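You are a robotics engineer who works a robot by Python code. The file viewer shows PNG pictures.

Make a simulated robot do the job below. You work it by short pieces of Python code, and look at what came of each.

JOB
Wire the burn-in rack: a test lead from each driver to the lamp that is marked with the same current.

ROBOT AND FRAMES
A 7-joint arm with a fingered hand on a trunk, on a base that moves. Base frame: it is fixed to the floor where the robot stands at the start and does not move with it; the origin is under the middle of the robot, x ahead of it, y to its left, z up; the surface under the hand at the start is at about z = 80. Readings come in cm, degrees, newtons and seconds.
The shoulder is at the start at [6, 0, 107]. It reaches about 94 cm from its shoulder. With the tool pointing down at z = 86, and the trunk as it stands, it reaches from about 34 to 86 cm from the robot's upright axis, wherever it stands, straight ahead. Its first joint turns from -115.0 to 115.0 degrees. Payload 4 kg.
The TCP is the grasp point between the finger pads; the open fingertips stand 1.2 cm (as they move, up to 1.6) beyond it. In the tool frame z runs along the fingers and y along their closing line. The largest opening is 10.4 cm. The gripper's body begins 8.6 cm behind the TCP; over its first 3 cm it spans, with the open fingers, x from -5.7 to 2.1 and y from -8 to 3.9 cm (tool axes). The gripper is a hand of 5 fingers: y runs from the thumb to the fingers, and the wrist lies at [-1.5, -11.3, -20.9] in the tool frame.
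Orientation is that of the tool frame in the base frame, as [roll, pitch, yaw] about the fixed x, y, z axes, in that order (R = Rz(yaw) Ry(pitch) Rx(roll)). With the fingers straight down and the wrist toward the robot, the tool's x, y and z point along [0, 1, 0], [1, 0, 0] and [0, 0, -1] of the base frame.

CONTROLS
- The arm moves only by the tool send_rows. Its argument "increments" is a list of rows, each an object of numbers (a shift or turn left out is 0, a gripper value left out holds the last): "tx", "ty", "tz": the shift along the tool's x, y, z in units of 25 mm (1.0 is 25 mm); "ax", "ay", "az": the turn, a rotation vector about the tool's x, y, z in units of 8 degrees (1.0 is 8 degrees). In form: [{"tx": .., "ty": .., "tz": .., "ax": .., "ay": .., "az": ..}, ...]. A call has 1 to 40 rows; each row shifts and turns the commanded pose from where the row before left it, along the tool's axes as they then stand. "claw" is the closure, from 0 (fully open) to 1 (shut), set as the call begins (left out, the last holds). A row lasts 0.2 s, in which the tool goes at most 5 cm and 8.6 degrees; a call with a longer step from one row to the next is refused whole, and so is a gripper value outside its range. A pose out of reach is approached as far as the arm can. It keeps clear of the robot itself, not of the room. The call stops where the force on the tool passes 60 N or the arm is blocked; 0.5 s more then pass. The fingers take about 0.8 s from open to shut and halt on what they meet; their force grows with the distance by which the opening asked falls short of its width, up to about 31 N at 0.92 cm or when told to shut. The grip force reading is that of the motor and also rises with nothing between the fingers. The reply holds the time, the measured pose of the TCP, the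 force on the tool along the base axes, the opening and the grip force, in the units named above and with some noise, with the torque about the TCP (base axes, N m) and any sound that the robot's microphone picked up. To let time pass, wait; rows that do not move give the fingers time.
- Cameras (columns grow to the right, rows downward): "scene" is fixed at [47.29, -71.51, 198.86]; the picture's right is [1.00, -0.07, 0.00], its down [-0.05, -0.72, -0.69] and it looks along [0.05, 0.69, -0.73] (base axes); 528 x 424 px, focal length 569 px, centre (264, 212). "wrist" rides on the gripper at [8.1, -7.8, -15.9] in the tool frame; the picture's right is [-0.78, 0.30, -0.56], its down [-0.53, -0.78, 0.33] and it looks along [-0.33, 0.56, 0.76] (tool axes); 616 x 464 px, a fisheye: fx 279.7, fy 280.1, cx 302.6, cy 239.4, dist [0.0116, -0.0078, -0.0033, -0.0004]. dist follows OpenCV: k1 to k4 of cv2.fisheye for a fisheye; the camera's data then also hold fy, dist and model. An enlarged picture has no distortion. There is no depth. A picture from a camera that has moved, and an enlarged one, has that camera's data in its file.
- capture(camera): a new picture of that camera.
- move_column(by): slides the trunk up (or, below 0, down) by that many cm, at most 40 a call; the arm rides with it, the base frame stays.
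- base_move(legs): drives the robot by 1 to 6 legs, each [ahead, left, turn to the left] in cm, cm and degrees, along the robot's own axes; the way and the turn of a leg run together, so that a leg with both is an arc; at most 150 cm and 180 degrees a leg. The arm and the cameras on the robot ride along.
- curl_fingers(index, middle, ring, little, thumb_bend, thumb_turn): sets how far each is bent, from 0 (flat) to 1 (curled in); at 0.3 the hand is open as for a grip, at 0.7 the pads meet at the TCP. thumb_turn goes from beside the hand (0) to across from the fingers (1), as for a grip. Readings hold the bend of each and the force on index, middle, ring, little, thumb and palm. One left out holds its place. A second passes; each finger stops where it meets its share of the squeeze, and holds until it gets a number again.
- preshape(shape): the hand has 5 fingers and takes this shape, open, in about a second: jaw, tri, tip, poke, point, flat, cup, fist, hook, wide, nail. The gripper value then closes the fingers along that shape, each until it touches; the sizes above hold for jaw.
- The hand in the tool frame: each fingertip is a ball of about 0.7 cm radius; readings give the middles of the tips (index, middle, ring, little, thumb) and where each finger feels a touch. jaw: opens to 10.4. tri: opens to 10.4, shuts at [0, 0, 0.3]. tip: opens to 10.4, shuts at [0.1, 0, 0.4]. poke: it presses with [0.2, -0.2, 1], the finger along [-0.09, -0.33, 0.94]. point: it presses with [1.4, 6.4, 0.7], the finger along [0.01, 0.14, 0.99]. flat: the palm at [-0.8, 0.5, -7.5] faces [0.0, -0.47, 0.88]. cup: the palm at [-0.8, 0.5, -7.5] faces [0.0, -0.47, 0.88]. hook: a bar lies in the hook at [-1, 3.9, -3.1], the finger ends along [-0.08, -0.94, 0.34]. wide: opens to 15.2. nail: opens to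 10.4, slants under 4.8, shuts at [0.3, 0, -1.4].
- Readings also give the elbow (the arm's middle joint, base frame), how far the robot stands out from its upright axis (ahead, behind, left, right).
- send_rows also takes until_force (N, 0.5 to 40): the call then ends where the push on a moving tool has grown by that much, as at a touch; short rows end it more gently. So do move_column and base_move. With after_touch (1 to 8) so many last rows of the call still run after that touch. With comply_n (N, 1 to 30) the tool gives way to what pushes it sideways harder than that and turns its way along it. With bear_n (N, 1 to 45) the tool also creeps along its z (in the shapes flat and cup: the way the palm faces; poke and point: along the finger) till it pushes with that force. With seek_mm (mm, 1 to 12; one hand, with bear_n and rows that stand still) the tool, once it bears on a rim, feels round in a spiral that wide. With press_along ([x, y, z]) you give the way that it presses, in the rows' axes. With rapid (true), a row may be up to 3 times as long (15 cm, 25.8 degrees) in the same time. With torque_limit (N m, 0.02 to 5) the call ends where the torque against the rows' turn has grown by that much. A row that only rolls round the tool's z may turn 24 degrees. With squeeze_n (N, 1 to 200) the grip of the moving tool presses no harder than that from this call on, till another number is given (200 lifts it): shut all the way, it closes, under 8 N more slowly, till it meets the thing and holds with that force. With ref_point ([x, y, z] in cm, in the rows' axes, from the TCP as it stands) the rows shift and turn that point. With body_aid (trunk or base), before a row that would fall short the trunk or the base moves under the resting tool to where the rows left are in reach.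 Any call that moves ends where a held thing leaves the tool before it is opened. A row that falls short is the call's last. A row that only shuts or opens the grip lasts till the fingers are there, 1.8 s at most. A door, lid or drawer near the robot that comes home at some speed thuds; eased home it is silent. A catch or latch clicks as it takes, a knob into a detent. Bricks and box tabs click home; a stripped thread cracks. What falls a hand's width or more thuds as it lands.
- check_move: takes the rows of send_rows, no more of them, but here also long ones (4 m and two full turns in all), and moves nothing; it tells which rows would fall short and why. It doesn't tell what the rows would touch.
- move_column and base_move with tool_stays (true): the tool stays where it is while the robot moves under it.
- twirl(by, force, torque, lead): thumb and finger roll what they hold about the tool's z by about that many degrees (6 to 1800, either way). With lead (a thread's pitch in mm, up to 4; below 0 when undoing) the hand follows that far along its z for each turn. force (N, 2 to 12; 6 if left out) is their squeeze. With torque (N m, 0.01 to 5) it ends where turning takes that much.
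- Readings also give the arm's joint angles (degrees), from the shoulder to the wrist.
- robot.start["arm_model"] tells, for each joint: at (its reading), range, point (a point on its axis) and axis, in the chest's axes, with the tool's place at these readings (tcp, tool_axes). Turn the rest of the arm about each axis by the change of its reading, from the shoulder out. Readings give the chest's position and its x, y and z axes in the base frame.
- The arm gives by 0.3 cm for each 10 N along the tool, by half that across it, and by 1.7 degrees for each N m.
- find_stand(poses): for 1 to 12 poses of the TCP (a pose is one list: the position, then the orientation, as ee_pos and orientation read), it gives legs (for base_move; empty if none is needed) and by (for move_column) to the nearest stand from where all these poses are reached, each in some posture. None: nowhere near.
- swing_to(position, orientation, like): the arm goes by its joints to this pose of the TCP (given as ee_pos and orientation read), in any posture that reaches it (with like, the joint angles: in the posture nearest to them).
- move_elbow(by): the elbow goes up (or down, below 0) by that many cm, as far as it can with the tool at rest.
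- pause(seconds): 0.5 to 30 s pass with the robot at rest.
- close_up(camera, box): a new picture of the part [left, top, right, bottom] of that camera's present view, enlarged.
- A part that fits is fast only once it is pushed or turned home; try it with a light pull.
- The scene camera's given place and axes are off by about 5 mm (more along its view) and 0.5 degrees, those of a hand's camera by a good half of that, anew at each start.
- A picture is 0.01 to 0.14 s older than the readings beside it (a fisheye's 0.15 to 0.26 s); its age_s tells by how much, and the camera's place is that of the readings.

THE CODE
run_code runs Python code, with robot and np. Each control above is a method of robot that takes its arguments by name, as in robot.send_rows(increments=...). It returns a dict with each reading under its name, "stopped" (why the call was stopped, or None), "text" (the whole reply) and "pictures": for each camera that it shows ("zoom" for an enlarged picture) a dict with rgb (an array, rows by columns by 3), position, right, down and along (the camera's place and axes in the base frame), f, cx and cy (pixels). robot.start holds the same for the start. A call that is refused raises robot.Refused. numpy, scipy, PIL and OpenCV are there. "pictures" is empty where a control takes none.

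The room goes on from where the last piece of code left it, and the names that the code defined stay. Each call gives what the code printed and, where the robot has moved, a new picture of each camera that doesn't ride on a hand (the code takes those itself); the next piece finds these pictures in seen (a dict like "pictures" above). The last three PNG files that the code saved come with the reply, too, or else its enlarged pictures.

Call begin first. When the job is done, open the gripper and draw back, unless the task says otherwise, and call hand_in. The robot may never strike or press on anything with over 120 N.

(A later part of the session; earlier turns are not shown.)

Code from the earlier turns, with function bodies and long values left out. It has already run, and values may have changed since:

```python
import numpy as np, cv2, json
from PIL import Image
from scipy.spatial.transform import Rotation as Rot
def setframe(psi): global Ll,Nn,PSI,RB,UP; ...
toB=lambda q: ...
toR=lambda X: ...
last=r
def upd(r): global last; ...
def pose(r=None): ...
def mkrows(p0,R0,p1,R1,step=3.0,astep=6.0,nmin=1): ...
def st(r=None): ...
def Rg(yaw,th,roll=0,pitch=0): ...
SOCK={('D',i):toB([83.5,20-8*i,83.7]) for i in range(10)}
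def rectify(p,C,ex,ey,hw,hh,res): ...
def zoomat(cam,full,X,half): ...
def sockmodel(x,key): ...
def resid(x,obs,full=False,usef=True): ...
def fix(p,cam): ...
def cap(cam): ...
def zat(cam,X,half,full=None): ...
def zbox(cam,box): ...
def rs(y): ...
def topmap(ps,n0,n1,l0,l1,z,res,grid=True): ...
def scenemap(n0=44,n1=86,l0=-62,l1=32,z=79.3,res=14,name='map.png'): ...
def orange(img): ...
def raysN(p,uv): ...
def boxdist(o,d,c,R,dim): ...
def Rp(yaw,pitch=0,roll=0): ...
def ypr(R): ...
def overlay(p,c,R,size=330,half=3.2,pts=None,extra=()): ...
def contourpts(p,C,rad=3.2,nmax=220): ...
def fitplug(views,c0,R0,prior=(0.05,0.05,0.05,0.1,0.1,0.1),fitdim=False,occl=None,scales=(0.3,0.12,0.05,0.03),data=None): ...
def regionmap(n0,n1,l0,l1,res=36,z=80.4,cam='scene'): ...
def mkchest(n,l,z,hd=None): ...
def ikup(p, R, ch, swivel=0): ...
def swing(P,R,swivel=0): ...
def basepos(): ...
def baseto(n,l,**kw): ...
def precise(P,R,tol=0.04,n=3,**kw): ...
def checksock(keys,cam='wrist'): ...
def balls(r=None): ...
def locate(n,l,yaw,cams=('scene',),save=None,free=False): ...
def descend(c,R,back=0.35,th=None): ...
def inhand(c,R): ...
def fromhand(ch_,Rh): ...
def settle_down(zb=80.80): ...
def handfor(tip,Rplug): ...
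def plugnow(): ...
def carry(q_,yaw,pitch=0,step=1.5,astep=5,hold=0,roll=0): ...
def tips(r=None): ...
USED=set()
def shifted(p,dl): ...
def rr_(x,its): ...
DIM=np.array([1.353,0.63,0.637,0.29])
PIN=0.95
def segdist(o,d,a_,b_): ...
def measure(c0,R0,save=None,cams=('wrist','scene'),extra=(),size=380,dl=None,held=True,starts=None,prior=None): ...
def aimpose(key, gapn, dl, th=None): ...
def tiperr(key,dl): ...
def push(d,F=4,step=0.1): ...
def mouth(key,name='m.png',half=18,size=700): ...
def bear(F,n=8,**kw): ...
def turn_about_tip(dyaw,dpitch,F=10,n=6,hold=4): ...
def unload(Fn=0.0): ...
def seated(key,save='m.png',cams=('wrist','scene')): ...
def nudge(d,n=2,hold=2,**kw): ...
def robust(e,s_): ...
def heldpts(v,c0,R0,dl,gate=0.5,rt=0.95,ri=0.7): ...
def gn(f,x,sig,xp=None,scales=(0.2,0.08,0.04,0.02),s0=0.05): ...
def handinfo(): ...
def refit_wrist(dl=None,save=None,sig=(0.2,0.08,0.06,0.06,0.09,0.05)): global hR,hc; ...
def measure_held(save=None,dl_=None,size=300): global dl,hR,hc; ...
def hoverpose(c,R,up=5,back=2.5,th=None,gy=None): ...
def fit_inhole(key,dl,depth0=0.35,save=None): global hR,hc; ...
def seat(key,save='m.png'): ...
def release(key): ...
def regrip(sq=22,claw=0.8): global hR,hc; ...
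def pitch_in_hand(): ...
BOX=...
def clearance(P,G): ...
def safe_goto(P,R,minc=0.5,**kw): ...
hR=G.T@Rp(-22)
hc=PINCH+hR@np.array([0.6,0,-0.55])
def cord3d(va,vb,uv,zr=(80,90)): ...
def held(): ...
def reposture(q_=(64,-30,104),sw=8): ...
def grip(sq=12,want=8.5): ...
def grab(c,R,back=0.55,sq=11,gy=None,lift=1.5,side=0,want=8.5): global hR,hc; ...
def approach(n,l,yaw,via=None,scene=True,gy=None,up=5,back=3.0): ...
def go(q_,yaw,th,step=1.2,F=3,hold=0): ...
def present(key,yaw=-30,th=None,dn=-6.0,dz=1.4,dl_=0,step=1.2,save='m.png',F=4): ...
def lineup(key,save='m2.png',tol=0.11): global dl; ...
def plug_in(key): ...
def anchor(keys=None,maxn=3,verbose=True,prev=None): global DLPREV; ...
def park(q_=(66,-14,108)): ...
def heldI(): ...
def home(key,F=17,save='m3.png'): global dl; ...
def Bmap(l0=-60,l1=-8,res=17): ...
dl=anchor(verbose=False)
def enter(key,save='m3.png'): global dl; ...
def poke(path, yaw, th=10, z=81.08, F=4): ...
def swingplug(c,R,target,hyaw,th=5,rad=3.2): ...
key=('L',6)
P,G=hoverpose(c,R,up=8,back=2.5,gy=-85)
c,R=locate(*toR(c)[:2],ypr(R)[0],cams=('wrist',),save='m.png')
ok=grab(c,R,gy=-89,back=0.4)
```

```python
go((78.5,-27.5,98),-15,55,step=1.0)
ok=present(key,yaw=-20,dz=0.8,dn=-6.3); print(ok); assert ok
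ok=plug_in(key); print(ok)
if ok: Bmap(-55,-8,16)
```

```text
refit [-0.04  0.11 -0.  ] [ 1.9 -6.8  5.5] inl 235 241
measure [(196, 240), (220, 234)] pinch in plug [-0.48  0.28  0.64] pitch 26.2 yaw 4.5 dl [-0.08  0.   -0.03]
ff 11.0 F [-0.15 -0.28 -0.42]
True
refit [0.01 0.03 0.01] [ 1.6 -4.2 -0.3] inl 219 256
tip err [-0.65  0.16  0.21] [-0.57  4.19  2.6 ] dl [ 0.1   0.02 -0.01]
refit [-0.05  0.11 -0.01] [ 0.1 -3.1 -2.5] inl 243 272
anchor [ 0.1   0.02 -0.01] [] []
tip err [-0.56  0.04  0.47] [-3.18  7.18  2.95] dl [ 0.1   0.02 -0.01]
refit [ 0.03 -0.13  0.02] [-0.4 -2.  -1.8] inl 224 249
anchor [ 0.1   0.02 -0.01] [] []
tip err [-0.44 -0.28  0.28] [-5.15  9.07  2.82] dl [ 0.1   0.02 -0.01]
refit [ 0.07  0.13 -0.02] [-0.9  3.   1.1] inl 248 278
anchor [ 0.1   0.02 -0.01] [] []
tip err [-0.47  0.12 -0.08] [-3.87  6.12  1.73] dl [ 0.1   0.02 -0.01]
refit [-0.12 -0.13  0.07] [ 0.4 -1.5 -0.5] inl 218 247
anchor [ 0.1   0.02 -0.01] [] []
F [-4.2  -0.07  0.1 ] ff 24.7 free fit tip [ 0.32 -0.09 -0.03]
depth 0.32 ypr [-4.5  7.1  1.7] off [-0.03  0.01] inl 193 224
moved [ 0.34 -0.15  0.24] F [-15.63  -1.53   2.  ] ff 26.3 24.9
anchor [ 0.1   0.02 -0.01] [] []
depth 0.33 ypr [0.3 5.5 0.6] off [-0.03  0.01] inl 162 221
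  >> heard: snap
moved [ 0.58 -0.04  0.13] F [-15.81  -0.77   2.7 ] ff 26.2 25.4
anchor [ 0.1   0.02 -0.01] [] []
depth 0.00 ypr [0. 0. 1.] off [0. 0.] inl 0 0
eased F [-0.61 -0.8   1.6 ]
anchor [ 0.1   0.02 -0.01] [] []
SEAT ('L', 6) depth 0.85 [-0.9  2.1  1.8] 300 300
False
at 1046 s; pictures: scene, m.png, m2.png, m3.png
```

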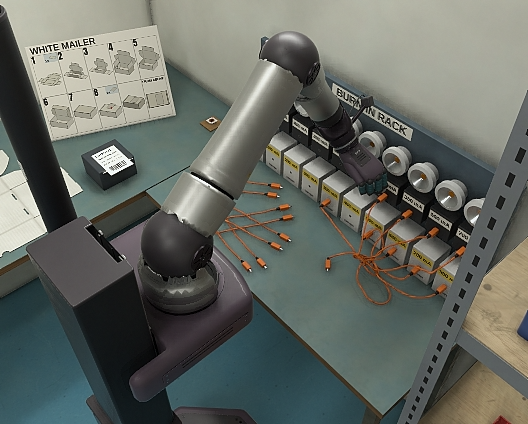

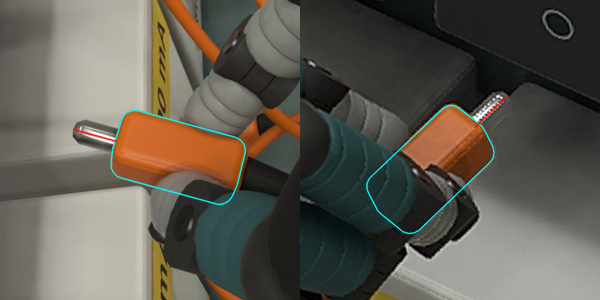

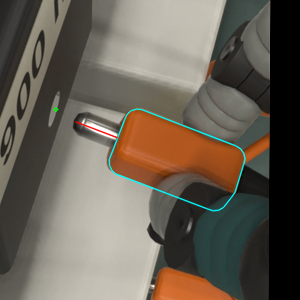

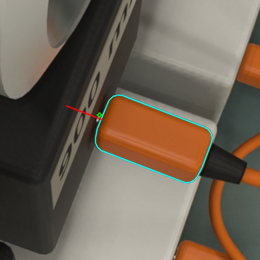

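```python
def seat_scene(keys,save='m2.png',cam='scene',dl=np.zeros(3),size=170):
    ims=[]; full=cap(cam)
    for key in keys:
        c0=SOCK[key]-DIM[0]*Nn; v=zat(cam,c0,44,full)
        if v is None: continue
        v=shifted(v,dl); d=raysN(v,contourpts(v,c0,nmax=400)); o=v['position']
        def un(x):
            R=Rp(x[1],x[2],x[3]); return SOCK[key]+x[4]*Ll+x[5]*UP+(x[0]-DIM[0]-PIN)*R[:,0],R
        if len(d)<20: print(key,'hidden'); ims.append(overlay(v,c0,Rp(0),size,half=2.6)); continue
        x,e,sc=max((gn(lambda x: boxdist(o,d,*un(x),DIM),np.array([d0,0,0,ro,0,0.]),(1,3,3,40,0.02,0.02),xp=np.array([0.95,0,0,ro,0,0.]),scales=(0.1,0.05,0.025)) for d0,ro in ((0.95,0),(0.95,25),(0.95,-25),(0.5,0))),key=lambda t:t[2])
        print('SEAT',key,'depth %.2f'%x[0],x[1:4].round(1),int((abs(e)<0.03).sum()),len(e)); ims.append(overlay(v,*un(x),size,half=2.6))
    while len(ims)%5: ims.append(np.zeros_like(ims[0]))
    if save: Image.fromarray(np.vstack([np.hstack(ims[i:i+5]) for i in range(0,len(ims),5)])).save(save)
Bmap(-55,-8,16); seat_scene(sorted(USED))
```

```text
nlz [ 64.21  -8.09 107.99] F [-0.4   0.35  0.48] gap 2.8 q [-41.2, 48.5, 12.1, 99.4, 114.9, -70.2, 19.7] base [32.23, -15.83, 38.3] chestz 129.6
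SEAT ('D', 4) depth 0.96 [ 0.6  0.1 -1.3] 333 400
SEAT ('D', 6) depth 0.80 [ 0.7 -0.1 -7. ] 248 400
SEAT ('D', 7) depth 0.96 [-0.2  0.1 -0.2] 334 400
SEAT ('D', 8) depth 0.85 [-1.6  2.4 -1.9] 277 400
SEAT ('D', 9) depth 0.85 [-3.1  1.4 -3.2] 340 400
SEAT ('L', 6) depth 0.92 [-0.5  3.   0.6] 340 400
SEAT ('L', 7) depth 0.96 [-1.4  0.4 -1. ] 338 400
SEAT ('L', 8) depth 0.97 [-0.4  0.9 -4. ] 336 400
SEAT ('L', 9) depth 0.94 [-1.3  1.9  2. ] 237 400
at 1050 s; pictures: scene, m.png, m2.png
```

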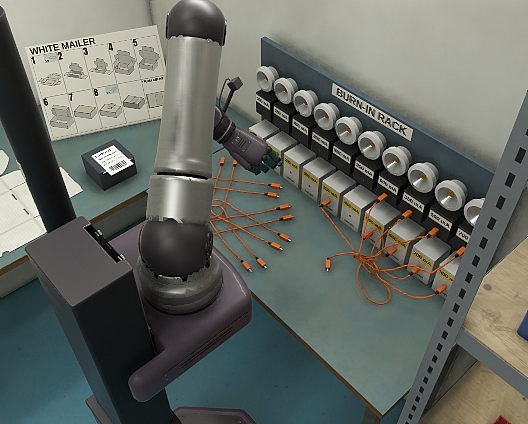

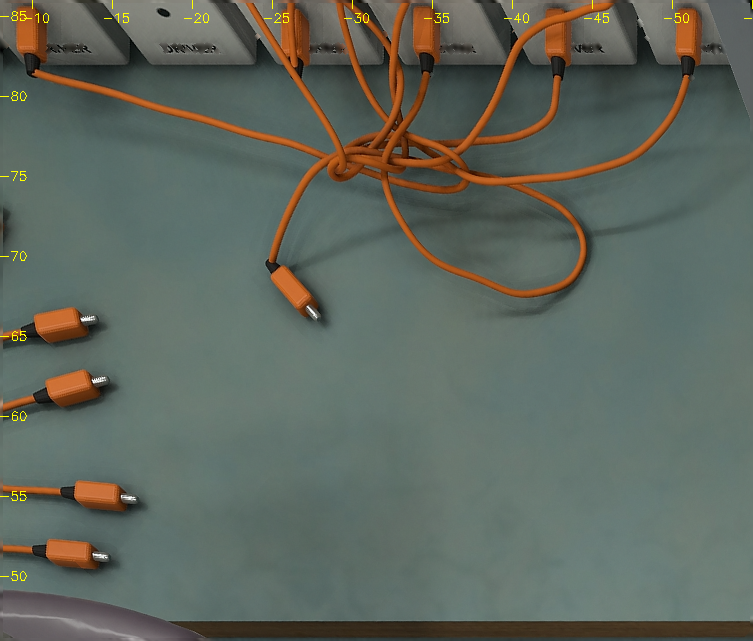

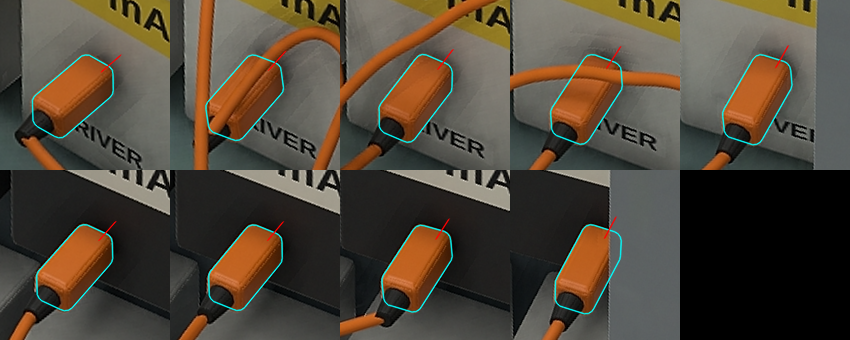

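```python
assert safe_goto(toB([62,-22,108]),Rg(0,38)); baseto(16,-12); st(); print(basepos())
def Amap(l0=-30,l1=30,res=16,q_=(62,22,110)):
    park(q_); Image.fromarray(regionmap(46,86,l0,l1,res=res,z=80.6)).save('m.png')
Amap()
```

```text
nlz [ 62.04  -1.6  108.22] F [-0.04  0.28 -0.1 ] gap 2.8 q [-33.7, 39.2, 5.1, 122.3, 102.6, -55.8, 29.7] base [19.88, 0.95, 37.6] chestz 129.66
(array([ 16.38, -11.3 ]), 37.6)
nlz [ 62.07  21.93 109.96] F [0.18 0.32 0.35] gap 2.8 q [-48.3, 53.2, 16.2, 85.7, 119.7, -80.7, 16.6] base [19.87, 0.97, 37.5] chestz 129.67
at 1056 s; pictures: scene, m.png
```

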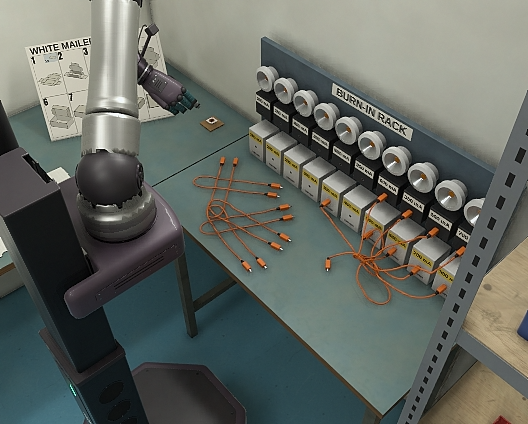

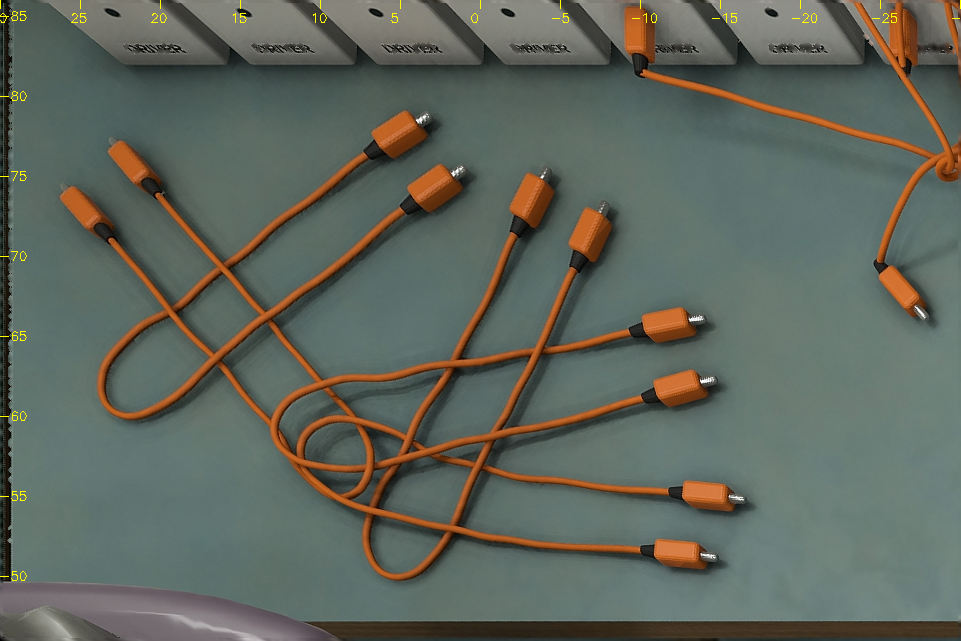

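```python
key=('D',5); TH=36
c,R=locate(65.7,-11.8,-79)
c,R=approach(*toR(c)[:2],ypr(R)[0],scene=False,via=((62,0,104),-30),up=5); ok=grab(c,R,back=0.4); print(ok); assert ok
go((70,-17,85),-60,38,step=0.9); go((76,-21.5,87.5),-45,42,step=0.8); go((78.5,-23,87),-40,45,step=0.8,hold=2); st()
if abs(last['joint angles'][2])>18: upd(robot.move_elbow(by=5))
ok=present(key,yaw=-25,dn=-5.0,dz=2.0); print(ok)
Image.fromarray(zbox('scene',[230,160,400,300])['rgb']).save('m2.png')
```

```text
plug [ 65.69 -11.82  80.63] [-78.69  -0.01  -0.  ] [(193, 220)]
nlz [65.37 -8.57 85.76] F [ 0.2  -0.23 -0.33] gap 2.8 q [-11.5, 88.8, 13.3, 58.1, 143.3, -83.9, 40.3] base [19.87, 0.97, 37.5] chestz 129.86
plug [ 65.68 -11.59  80.63] [-78.73   0.    -0.  ] [(186, 220)]
balls [array([ 64.03, -11.43,  80.83]), array([ 67.67, -10.62,  80.95])] ff [0.1, 0.0, 0.0, 0.0, 1.5, 0.1] [None, None, None, None, [-0.65, -1.98, 1.09]]
ff [4.9, 0.0, 0.0, 0.0, 6.3, 0.1]
sq 18.7 ff 7.9 8.1 gap 0.83
sq 26.0379746835443 ff 10.8 10.9 gap 0.8
refit [ 0.02  0.14 -0.05] [-2.5 -3.2  7.4] inl 251 268
pinch in plug [-0.34  0.11  0.41] pitch 32.5 yaw 7.7
True
nlz [ 78.5  -22.94  86.91] F [ 0.14  0.53 -0.08] gap 0.73 q [-9.1, 87.1, -2.7, 64.0, 115.0, -61.2, 25.3] base [19.87, 0.97, 37.5] chestz 129.45
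refit [-0.19  0.11 -0.04] [-0.2 -1.1 -5.6] inl 193 255
measure [(206, 249), (252, 266)] pinch in plug [-0.34  0.24  0.73] pitch 34.5 yaw 0.3 dl [0.03 0.11 0.  ]
ff 11.1 F [ 0.19  0.02 -0.38]
True
at 1085 s; pictures: scene, m.png, m2.png
```

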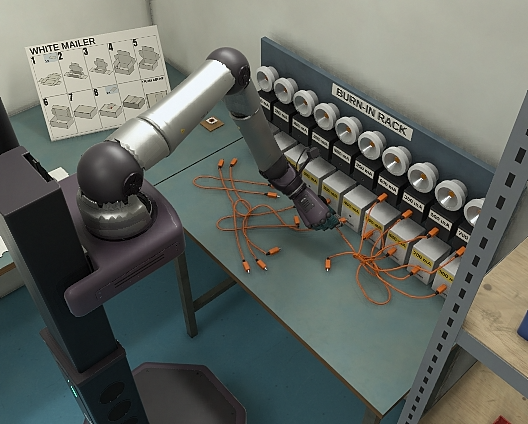

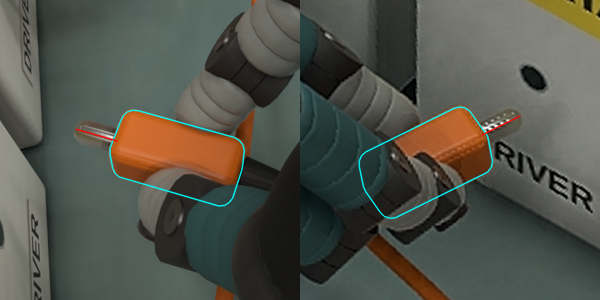

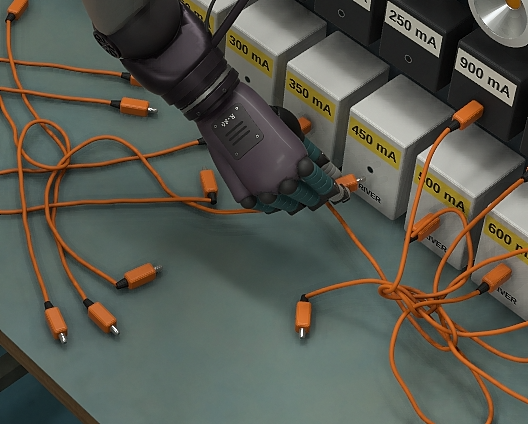

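```python
def lineup(key,save='m2.png',tol=0.11,above=False):
    global dl
    P,G=aimpose(key,0.9 if above else 1.8,dl); r=safe_goto(P+([0,0,1.5] if above else [0,0,0]),G,step=1.0,astep=5,hold=0)
    if r is None or not held(): return False
    P,G=aimpose(key,0.65,dl); r=safe_goto(P,G,step=0.4,hold=3)
    if r is None or not held(): return False
    for k in range(4):
        q=refit_wrist(sig=(0.1,0.06,0.03,0.04,0.05,0.03))
        if q<0.5: return False
        dl=anchor(verbose=False,prev=dl); e=tiperr(key,dl); print('tip err',e,ypr(plugnow()[1]),'dl',toR(dl))
        if np.hypot(e[1],e[2])<tol or k==3: break
        r=nudge(toB([min(0,-0.3-e[0]),-0.6*e[1],-0.6*e[2]]),hold=3)
        if r.get('stopped'): return False
    if save:
        c,R=plugnow(); c=c+dl; v=shifted(zat('wrist',c+1.5*R[:,0],50),dl); Image.fromarray(overlay(v,c,R,300,extra=[SOCK[key]])).save(save)
    return np.hypot(e[1],e[2])<0.2
def plug_in(key,above=False):
    if not lineup(key,above=above): print('lineup failed'); return False
    if not enter(key): print('not entered'); return False
    if not home(key): print('not home'); return False
    release(key); return seat(key,'m3.png')>0.8
ok=plug_in(key,above=True); print(ok)
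if ok: Amap()
```

```text
refit [-0.15  0.09 -0.01] [ 0.3 -3.2 -0. ] inl 228 271
tip err [-0.47  0.09  0.22] [0.08 3.06 1.58] dl [0.09 0.07 0.05]
refit [ 0.21 -0.22  0.05] [ 0.2 -0.9 -0.5] inl 205 249
tip err [-0.47 -0.05  0.08] [-0.42  3.99  1.8 ] dl [-0.01  0.1  -0.01]
refit [-0.1  -0.05  0.05] [0.7 2.3 2.8] inl 201 245
F [-2.51  1.16 -0.2 ] ff 24.7 free fit tip [ 0.25 -0.01 -0.05]
depth 0.23 ypr [2.8 1.8 2.2] off [0.01 0.  ] inl 189 219
refit [-0.09  0.12  0.  ] [ 0.6 -0.7 -0.2] inl 224 243
F [-5.7  -0.55  0.9 ] ff 25.0 free fit tip [0.39 0.06 0.05]
depth 0.40 ypr [2.2 1.9 3.2] off [ 0.02 -0.  ] inl 193 215
  >> heard: snap
moved [0.69 0.13 0.06] F [-15.46   2.99   3.1 ] ff 25.3 26.8
depth 0.99 ypr [-0.5 -0.9  1.8] off [ 0.04 -0.01] inl 211 226
eased F [-3.83  1.41  0.8 ]
SEAT ('D', 5) depth 0.96 [-1.3 -0.5  2.7] 263 300
True
nlz [ 62.04  22.22 109.62] F [-0.39  0.21 -0.08] gap 2.56 q [-53.2, 53.4, 9.3, 84.5, 124.5, -78.0, 14.5] base [19.87, 0.97, 37.5] chestz 129.95
at 1111 s; pictures: scene, m2.png, m3.png, m.png
```

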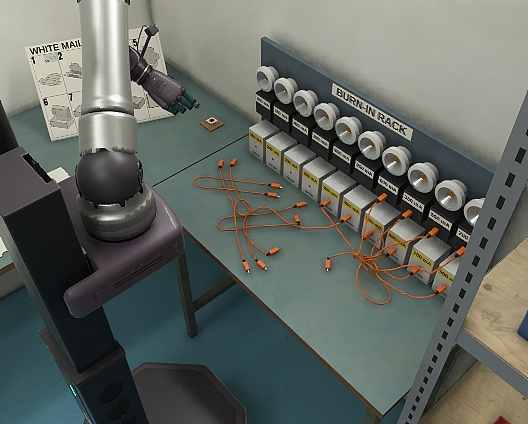

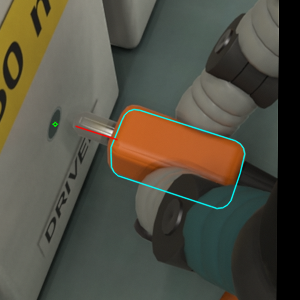

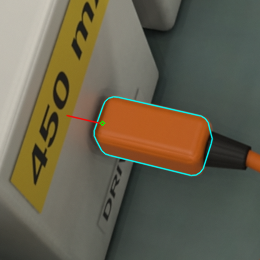

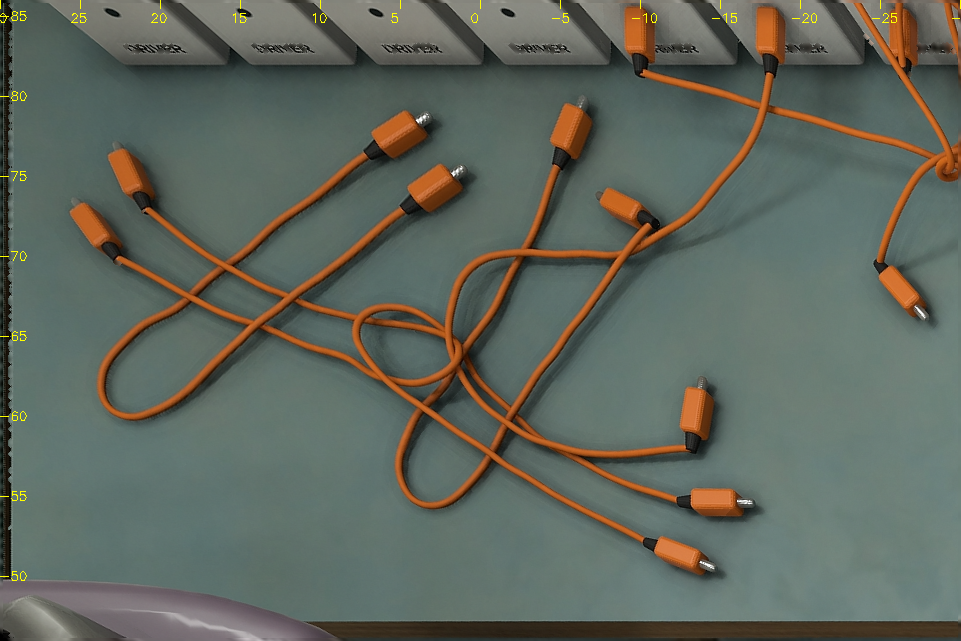

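```python
def swingplug(c,R,target,hyaw,th=5,rad=3.2,over=20):
    y0=ypr(R)[0]; d=(target-y0+180)%360-180; s=np.sign(d); B=toR(c-2.35*R[:,0])
    a0=y0-s*42; a1=y0+d-s*over; path=[(B[0]+rad*np.cos(np.radians(a_)),B[1]+rad*np.sin(np.radians(a_))) for a_ in np.linspace(a0,a1,max(5,int(abs(d)/20)))]
    print(np.round(path,1).tolist()); poke(path,hyaw,th)
c,R=locate(67.8,-26.5,-140); DLPREV=toB([-0.05,0.1,0])
assert safe_goto(toB([62,-10,104]),Rg(5,30))
swingplug(c,R,75,10,th=18)
assert safe_goto(toB([64,-18,102]),Rg(0,35)); Amap(-45,-5,16,q_=(62,10,110))
```

```text
plug [ 67.82 -26.39  80.63] [-139.1     0.      0.02] [(193, 220)]
[[69.2, -28.0], [67.8, -27.5], [66.7, -26.3], [66.4, -24.8], [66.8, -23.3], [67.9, -22.2], [69.3, -21.7]]
nlz [ 68.88 -27.82  81.32] F [-0.55 -0.36 -0.1 ] gap 0.0 q [1.0, 81.4, -10.8, 94.7, 51.1, -29.7, 34.0] base [19.87, 0.97, 37.5] chestz 130.06
nlz [ 69.06 -21.61  81.37] F [ 0.26 -0.32  0.6 ] gap 0.0 q [-7.1, 80.5, -9.0, 95.9, 62.8, -31.0, 29.6] base [19.87, 0.97, 37.5] chestz 129.82
nlz [ 62.22   9.85 109.73] F [-0.12  0.28  0.65] gap 2.26 q [-38.1, 43.7, 15.9, 107.0, 113.0, -70.5, 22.9] base [19.87, 0.97, 37.5] chestz 129.69
at 1142 s; pictures: scene, m2.png, m.png
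```

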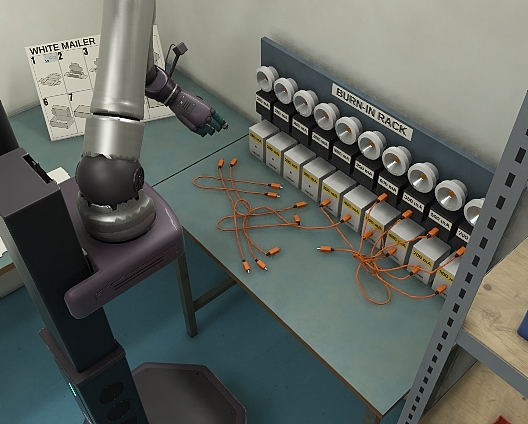

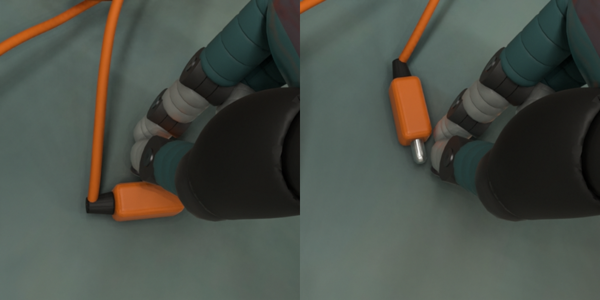

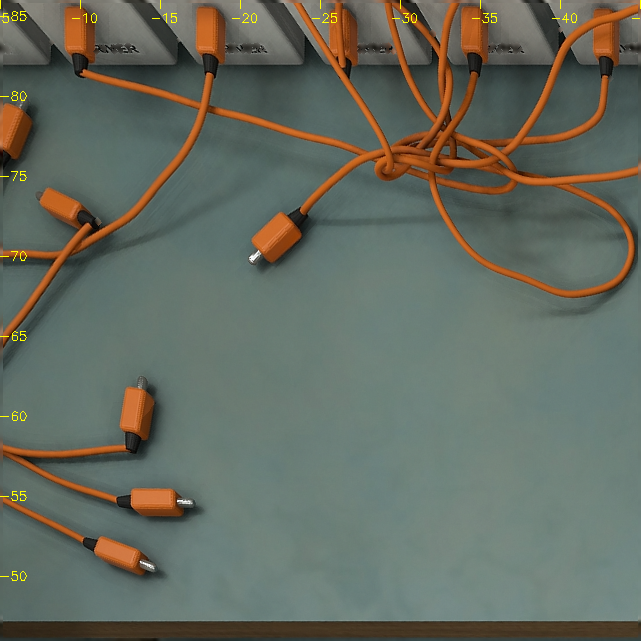

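```python
key=('L',4); TH=22
vs_=zat('scene',toB([71.1,-22.3,80.7]),44)
assert safe_goto(toB([62,-10,104]),Rg(60,25)); assert safe_goto(toB([66,-20,94]),Rg(110,22)); assert safe_goto(toB([70,-22.5,87]),Rg(118,22),step=1,hold=3,until_force=2.5); st()
dl=anchor(); vw=shifted(zat('wrist',toB([71.1,-22.3,80.7]),55),dl)
c,R,_,inl,_=fitplug([vw,vs_],toB([71.0,-22.3,80.8]),Rp(135,-5),scales=(0.4,0.2,0.08,0.03)); print(toR(c),ypr(R),inl)
Image.fromarray(np.hstack([overlay(v,c,R,300) for v in (vw,vs_)])).save('m.png')
```

```text
nlz [ 70.02 -22.34  87.24] F [ 0.05 -0.24 -0.07] gap 2.26 q [28.6, 77.0, -3.2, 78.2, -107.5, -47.8, 68.7] base [19.87, 0.97, 37.5] chestz 129.9
anchor [-0.09 -0.15 -0.04] ['L5', 'L4', 'L3'] [0.01 0.   0.01]
[ 71.38 -22.12  80.31] [133.49   0.13   4.4 ] [(150, 220), (220, 220)]
at 1152 s; pictures: scene, m.png
```

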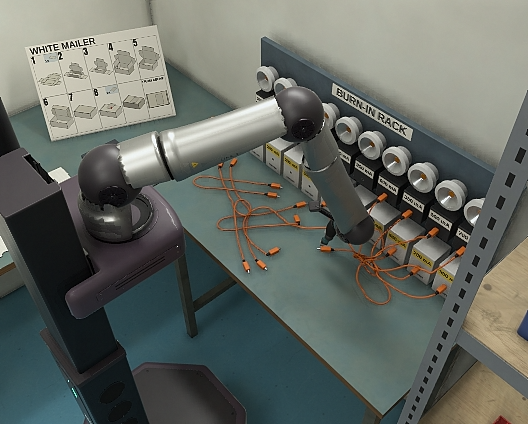

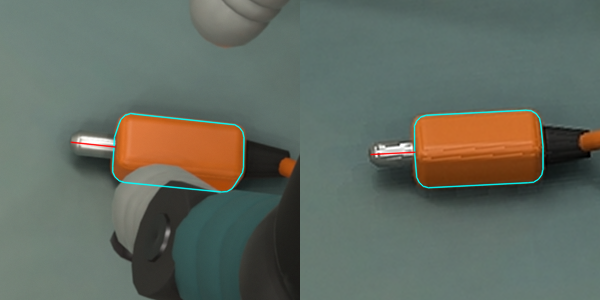

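```python
c,R=locate(71.3,-22.1,133,cams=('wrist',)); ok=grab(c,R,gy=122,back=0.35); print(ok); assert ok
for q_ in ((68,-19.5,84.5),(64,-16,85.5),(60,-12.5,86)):
    go(q_,128,28,step=0.6,F=3.5,hold=2); print(toR(last['mean force']),last['finger forces'][0])
refit_wrist(sig=(0.2,0.08,0.06,0.06,0.2,0.08),save='m2.png'); print(handinfo()); st()
Image.fromarray(zbox('scene',[290,190,450,330])['rgb']).save('m.png')
```

```text
plug [ 71.39 -22.    80.63] [133.45  -0.    -0.  ] [(146, 220)]
balls [array([ 73.06, -21.58,  81.01]), array([ 69.78, -23.66,  81.08])] ff [0.1, 0.0, 0.0, 0.0, 3.6, 0.0] [None, None, None, None, [-0.5, -2.12, 1.21]]
ff [11.9, 0.0, 0.0, 0.1, 15.8, 0.0]
sq 18.7 ff 10.0 9.8 gap 0.35
refit [ 0.4   0.4  -0.01] [-1.   0.8  4.7] inl 271 279
pinch in plug [-0.7  -0.02  0.35] pitch 23.3 yaw 10.4
True
[ 0.06 -0.03 -0.27] 9.8
[ 0.15 -0.32  0.08] 10.0
[ 0.71 -0.32 -0.44] 9.9
refit [-0.21  0.    0.03] [0.  0.3 0.4] inl 267 285
pinch in plug [-0.54  0.02  0.34] pitch 23.6 yaw 10.8
nlz [ 60.06 -12.69  86.13] F [ 0.71 -0.32 -0.44] gap 0.35 q [27.5, 74.6, 1.2, 95.5, -106.4, -46.2, 55.1] base [19.87, 0.97, 37.5] chestz 129.09
at 1172 s; pictures: scene, m2.png, m.png
```

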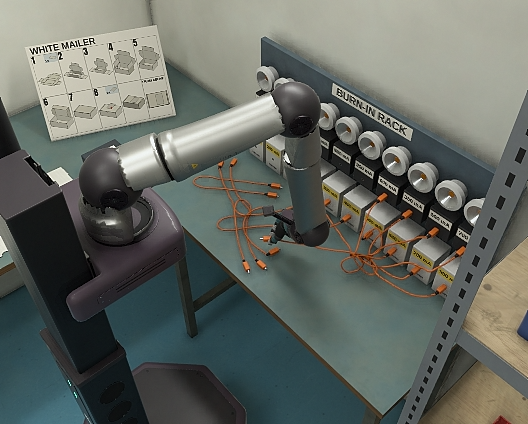

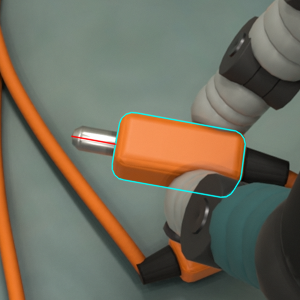

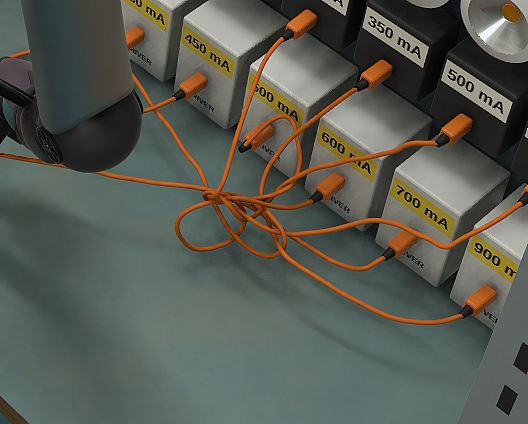

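```python
def laydown(q_,yaw):
    th=pitch_in_hand(); go((q_[0],q_[1],84),yaw,th,step=0.9); r=safe_goto(toB([q_[0],q_[1],81.55]),Rg(yaw,th),step=0.3,until_force=2.5,hold=1)
    c,R=plugnow(); upd(robot.send_rows(increments=[{}]*4,claw=0.78,squeeze_n=11)); nudge([0,0,4],n=3,hold=0); return c,R
go((55,-16,86),110,26,step=0.8); c,R=laydown((54,-22.5),80)
TH=38; P,G=hoverpose(c,R,up=6,back=3,gy=80); assert safe_goto(P,G,hold=3); st()
Image.fromarray(zat('wrist',c,110)['rgb']).resize((400,400)).save('m2.png')
c,R=locate(*toR(c)[:2],ypr(R)[0],cams=('wrist',),save='m.png')
```

```text
nlz [ 53.94 -24.85  87.19] F [ 0.01 -0.02  0.18] gap 2.39 q [59.5, 76.1, 3.8, 108.6, -82.8, -47.9, 45.6] base [19.87, 0.97, 37.5] chestz 129.32
plug [ 53.35 -20.86  80.63] [145.41   0.    -0.01] [(209, 220)]
at 1186 s; pictures: scene, m2.png, m.png
```

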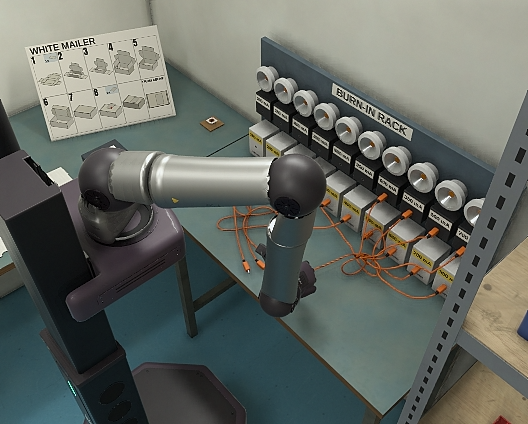

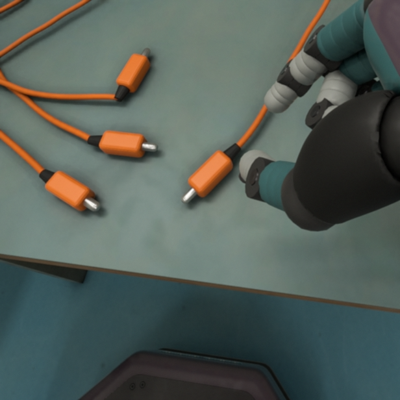

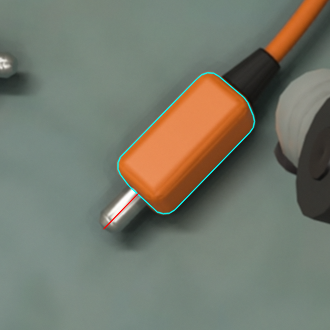

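```python
P,G=hoverpose(c,R,up=5.5,back=3,gy=140); assert safe_goto(P,G,hold=3); st()
c,R=locate(*toR(c)[:2],ypr(R)[0],cams=('wrist',)); ok=grab(c,R,gy=141,back=0.4); print(ok); assert ok
go((57,-17,88),110,45); go((66,-12,94),75,55); st(); go((75,-9,98.5),55,62,step=0.9,hold=2); st(); go((79.5,-8.5,99.5),45,62,step=0.7,hold=2); st()
go((78.5,-12,98),0,52,step=1.0)
if abs(last['joint angles'][2])>18: upd(robot.move_elbow(by=6))
ok=present(key,yaw=-15,dz=0.8,dn=-6.3); print(ok)
```

```text
nlz [ 55.8  -23.07  86.32] F [ 0.02  0.2  -0.48] gap 2.39 q [34.1, 81.3, -6.9, 77.4, -130.2, -69.6, 67.2] base [19.87, 0.97, 37.5] chestz 129.01
plug [ 53.36 -20.9   80.63] [145.46   0.    -0.01] [(185, 220)]
balls [array([ 54.9 , -19.85,  80.81]), array([ 52.52, -22.82,  81.05])] ff [1.2, 0.0, 0.0, 0.0, 3.0, 0.0] [[-0.54, 1.9, 1.14], None, None, None, [-0.52, -2.13, 1.21]]
ff [10.5, 0.0, 0.0, 0.0, 13.3, 0.0]
sq 18.7 ff 8.9 8.8 gap 0.57
refit [-0.03  0.47 -0.01] [-0.3  0.2  5.6] inl 249 306
pinch in plug [-0.48 -0.17  0.39] pitch 38.6 yaw 7.9
True
nlz [ 66.07 -11.96  94.11] F [ 0.38 -0.16  0.2 ] gap 0.48 q [47.6, 73.8, 18.6, 110.8, -66.7, -46.9, 55.5] base [19.87, 0.97, 37.5] chestz 128.44
nlz [74.71 -8.89 98.55] F [-0.08 -0.42  0.06] gap 0.56 q [40.2, 73.8, 28.0, 111.5, -32.3, -53.5, 45.9] base [19.87, 0.97, 37.5] chestz 128.44
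nlz [79.66 -8.39 99.37] F [-0.32 -0.29 -0.17] gap 0.52 q [33.6, 73.6, 31.2, 107.5, -13.6, -55.9, 41.6] base [19.87, 0.97, 37.5] chestz 128.45
refit [-0.11 -0.01  0.  ] [ 0.  -2.9 -0.1] inl 12 140
measure [(57, 67), (190, 234)] pinch in plug [-0.44  0.53 -0.06] pitch 0.4 yaw 3.6 dl [ 0.03  0.21 -0.03]
ff 8.1 F [-0.29  0.1   0.12]
False
at 1224 s; pictures: scene, m2.png, m.png
```

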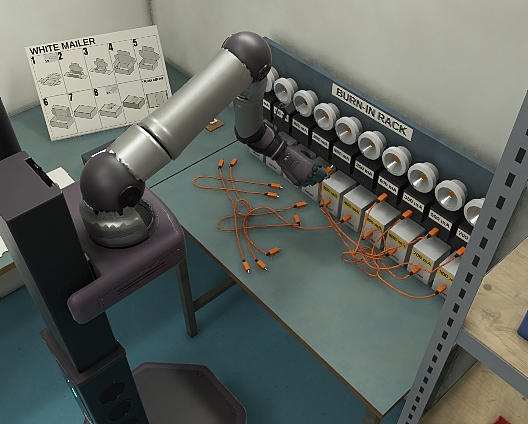

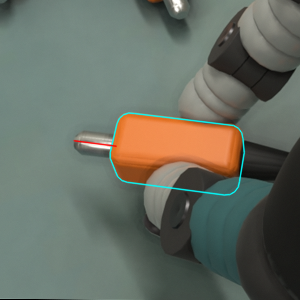

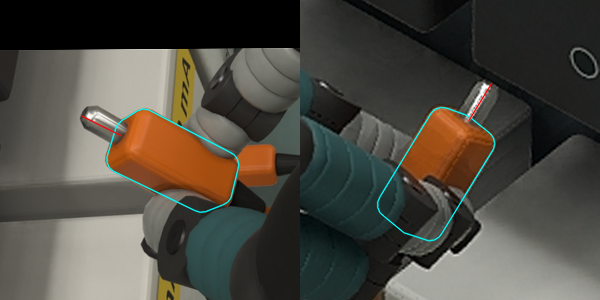

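```python
refit_wrist(sig=(0.3,0.2,0.2,0.1,0.3,0.1)); measure_held('m2.png'); refit_wrist(sig=(0.3,0.2,0.2,0.1,0.3,0.1)); measure_held('m2.png'); tips(); print(last.get('touch'))
Image.fromarray(zbox('scene',[270,140,410,290])['rgb']).resize((792,636)).save('m.png')
```

```text
refit [-0.04  0.12  0.02] [-0.1 -9.7 -2.5] inl 130 238
measure [(128, 191), (184, 237)] pinch in plug [-0.47  0.46 -0.04] pitch -9.8 yaw 1.7 dl [ 0.02  0.21 -0.03]
refit [0.02 0.08 0.06] [-0.2 -1.8 -1.8] inl 130 228
measure [(125, 187), (183, 234)] pinch in plug [-0.49  0.46 -0.05] pitch -11.5 yaw 1.6 dl [ 0.02  0.22 -0.03]
tips [0.09, 0.9, 0.39] [0.05, -0.96, 0.4] ff 8.1 8.0 F [-0.29  0.1   0.12] bend 0.68 [0.68, 1.0]
[[0.07, 0.76, 0.39], None, None, None, [0.05, -0.45, 0.3]]
at 1232 s; pictures: m2.png, m.png
```

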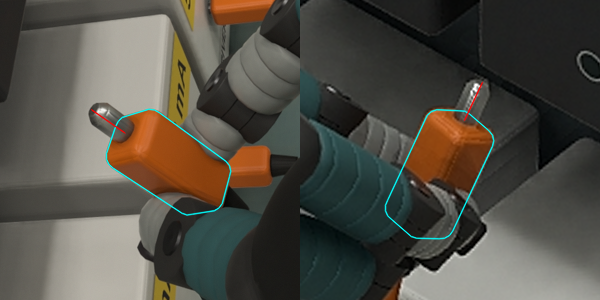

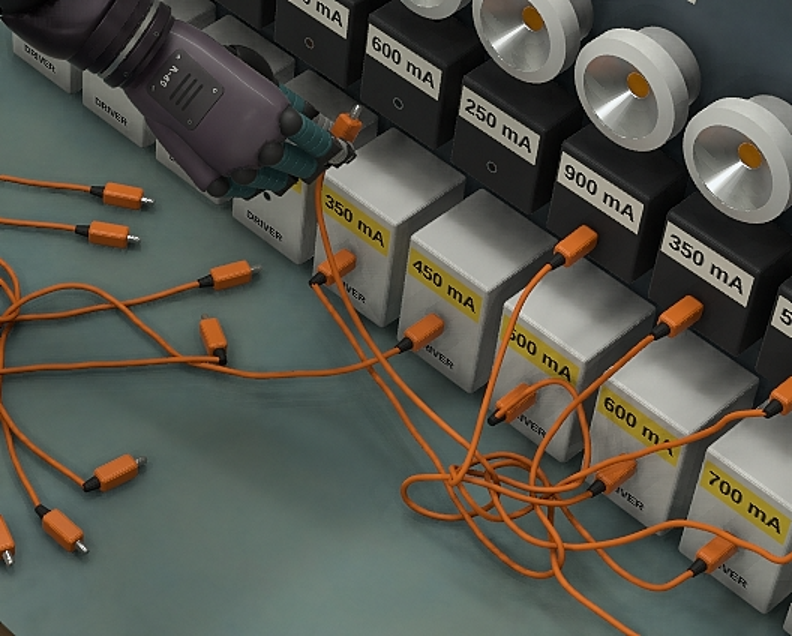

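```python
v=zat('scene',toB([84,4,92]),44); ims=[]
for n_,l_ in ((85.53,3.7),(82.5,3.7)):
    im=np.ascontiguousarray(rectify(v,toB([n_,l_,92]),-Ll,-UP,4.5,6,36))
    for z_ in range(87,98): y=int((98-z_)*36); cv2.line(im,(0,y),(25,y),(255,255,0),1); cv2.putText(im,str(z_),(28,y+4),0,0.4,(255,255,0),1)
    ims.append(np.clip(im.astype(float)*1.6,0,255).astype(np.uint8) if n_>84 else im)
v=zat('scene',toB([84,-20,92]),44)
for n_,l_ in ((85.53,-20.2),(82.5,-20.2)):
    im=np.ascontiguousarray(rectify(v,toB([n_,l_,92]),-Ll,-UP,4.5,6,36))
    for z_ in range(87,98): y=int((98-z_)*36); cv2.line(im,(0,y),(25,y),(255,255,0),1); cv2.putText(im,str(z_),(28,y+4),0,0.4,(255,255,0),1)
    ims.append(np.clip(im.astype(float)*1.8,0,255).astype(np.uint8) if n_>84 else im)
Image.fromarray(np.hstack(ims[2:])).save('m.png')
```

```text
at 1235 s; pictures: m.png
```

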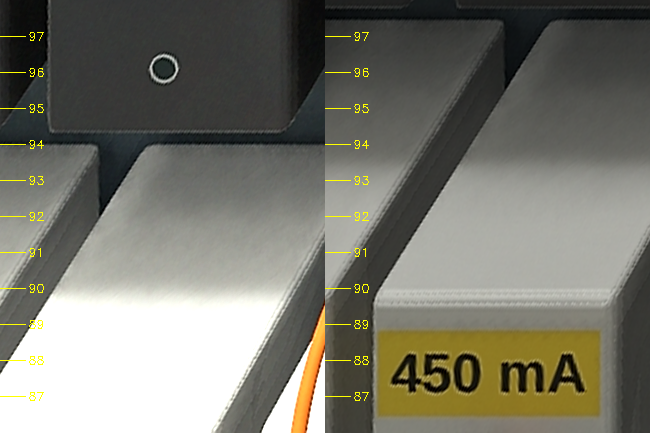

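```python
BOX['driver']=([82.5,-56,70],[120,23.4,90.0]); del BOX['lamp']; BOX['lamp']=([85.5,-56,94.2],[120,23.4,110.2])
def repitch(l,th=36,aend=-6):
    global hc,hR
    G=Rg(0,th); go((80,l,94),0,th,hold=2); refit_wrist(sig=(0.2,0.1,0.1,0.1,0.25,0.08)); print(handinfo())
    a0=th-pitch_in_hand(); tip=G@(hc+(DIM[0]+PIN)*hR[:,0]); T=toB([86.2,l,93.7])-DLPREV; P=T-tip; print('a0',a0,'hand',toR(P),clearance(P,G))
    r=safe_goto(P+toB([-2.2,0,0.2]),G,step=0.6,until_force=3,minc=0.1); assert r and not r.get('stopped')
    r=safe_goto(P,G,step=0.4,until_force=3,minc=0.1,hold=1); assert r and not r.get('stopped')
    ims=[zat('wrist',pose()[0]+1.5*Nn,55)['rgb']]
    piv=G@np.array([0.1,hc[1],0.38]); arm=tip-piv; T=T+toB([-0.05,0,0.3]); rows=[]; p=pose()[0]
    for a_ in np.linspace(a0,aend,8)[1:]:
        Q=Rot.from_rotvec(Ll*np.radians(a0-a_)).as_matrix(); Pn=T-Q@arm-piv; rows+=mkrows(p,G,Pn,G,step=0.3); p=Pn
    r=upd(robot.send_rows(increments=rows+[{}]*2,until_force=5)); print(toR(r['ft_force']),r['finger forces'])
    Q=Rot.from_rotvec(np.array([0,-1,0])*np.radians(a0-aend)).as_matrix(); pv=np.array([0.1,hc[1],0.38]); hc=pv+Q@(hc-pv); hR=Q@hR
    q=refit_wrist(sig=(0.3,0.2,0.2,0.1,0.25,0.1)); print(handinfo()); ims.append(zat('wrist',pose()[0]+1.5*Nn,55)['rgb'])
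    Image.fromarray(np.hstack(ims)).resize((700,350)).save('m2.png')
repitch(-12.2)
```

```text
refit [ 0.09  0.01 -0.07] [ 0.6 -6.5 -4.3] inl 200 250
pinch in plug [-0.61  0.41  0.06] pitch -17.8 yaw -3.1
a0 53.75389639830958 hand [ 84.11 -11.86  91.68] (1.3, 'lamp', 'iDIP')
STOPPED: stopped in row 17: the force on the tool changed by as much as was asked; the commanded pose now lies on the row's line, as far along as the tool got
[-0.92  0.45 -0.5 ] [18.8, 0.0, 0.0, 0.0, 19.0, 0.0]
refit [ 0.04  0.07 -0.41] [-7.7 -4.9 19.8] inl 241 247
pinch in plug [-0.67  0.35  0.55] pitch 37.1 yaw 16.6
at 1249 s; pictures: scene, m2.png
```

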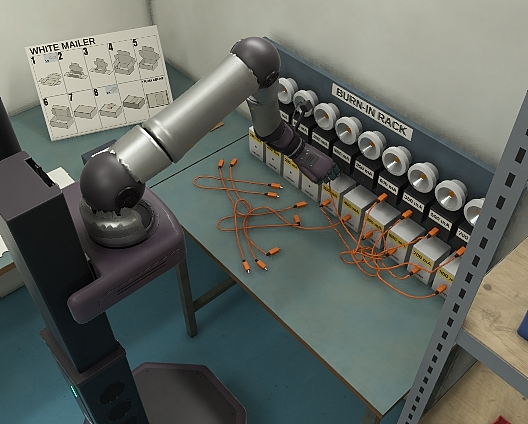

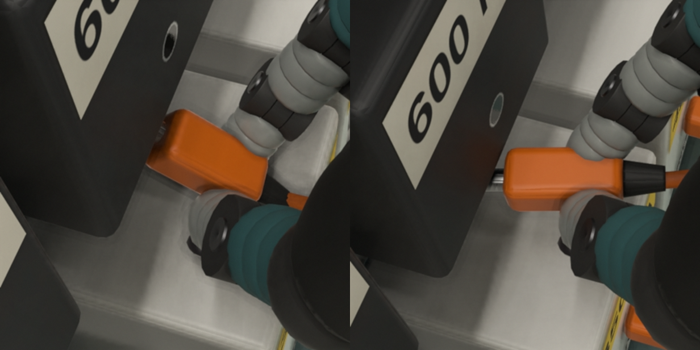

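```python
nudge(toB([-2.2,0,-0.1]),n=3,hold=0)
ok=present(key,yaw=-25,th=45,dz=0.6,dn=-5.5); print(ok)
if ok and 24<pitch_in_hand()<55: ok=plug_in(key); print(ok)
```

```text
refit [-0.05 -0.03  0.02] [ 2.7 -5.6 -8.2] inl 232 243
measure [(226, 242), (305, 305)] pinch in plug [-0.71  0.43  0.49] pitch 35.1 yaw 4.2 dl [0.04 0.07 0.06]
ff 7.9 F [-0.31 -0.17  0.03]
True
refit [ 0.15 -0.08  0.01] [-0.4 -3.7 -1.3] inl 243 249
tip err [-0.78 -0.12  0.05] [-1.06  3.57  2.8 ] dl [0.01 0.05 0.06]
refit [0.01 0.02 0.01] [ 1.5 -0.9 -0.1] inl 213 249
tip err [-0.74 -0.07 -0.03] [-1.34  4.46  4.27] dl [0.05 0.02 0.06]
STOPPED: stopped in row 9: the force on the tool changed by as much as was asked; the commanded pose now lies on the row's line, as far along as the tool got
refit [-0.13  0.1  -0.04] [-2.6  1.7  0.4] inl 231 244
F [ 0.1  0.3 -0.4] ff 17.5 free fit tip [ 0.14  0.01 -0.02]
depth 0.14 ypr [-1.2  3.1  1.6] off [ 0.01 -0.  ] inl 213 224
refit [-0.23  0.02 -0.01] [-1.3 -0.6  1.7] inl 221 231
F [-5.49 -0.6  -0.1 ] ff 17.2 free fit tip [0.29 0.06 0.14]
depth 0.31 ypr [0.1 2.3 1.1] off [ 0.01 -0.  ] inl 200 214
  >> heard: snap
moved [0.84 0.1  0.  ] F [-16.12  -2.17   2.7 ] ff 19.3 18.0
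anchor [ 0.1  -0.01  0.07] [] []
depth 1.01 ypr [ 1.5 -2.5  0.4] off [-0.06  0.03] inl 189 218
eased F [-2.89 -0.82  1.9 ]
SEAT ('L', 4) depth 0.94 [0.5 1.8 2.1] 264 300
True
at 1271 s; pictures: scene, m.png, m2.png, m3.png
```

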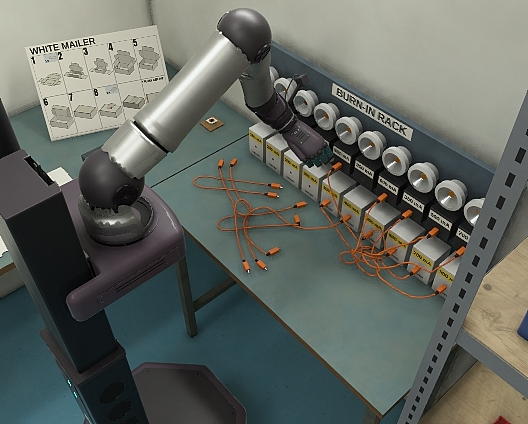

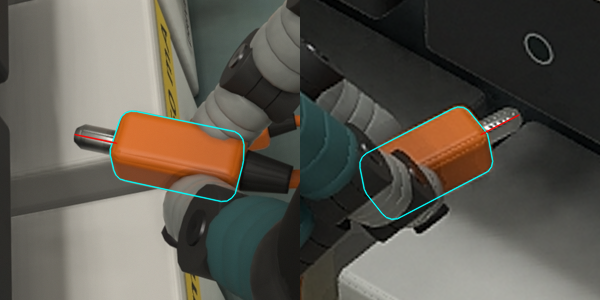

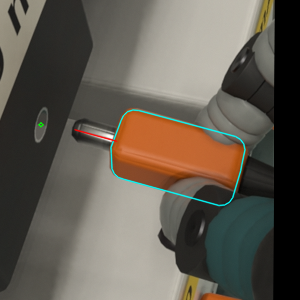

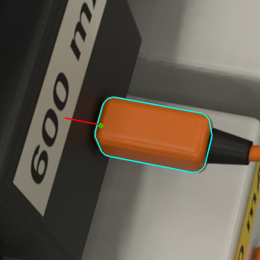

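```python
Amap(-22,30,20,q_=(62,24,112))
```

```text
nlz [ 62.15  23.94 111.97] F [ 0.24 -0.18 -0.8 ] gap 2.65 q [-57.5, 51.7, 4.5, 81.6, 129.2, -78.8, 10.1] base [19.87, 0.97, 37.5] chestz 129.85
at 1278 s; pictures: scene, m.png
```

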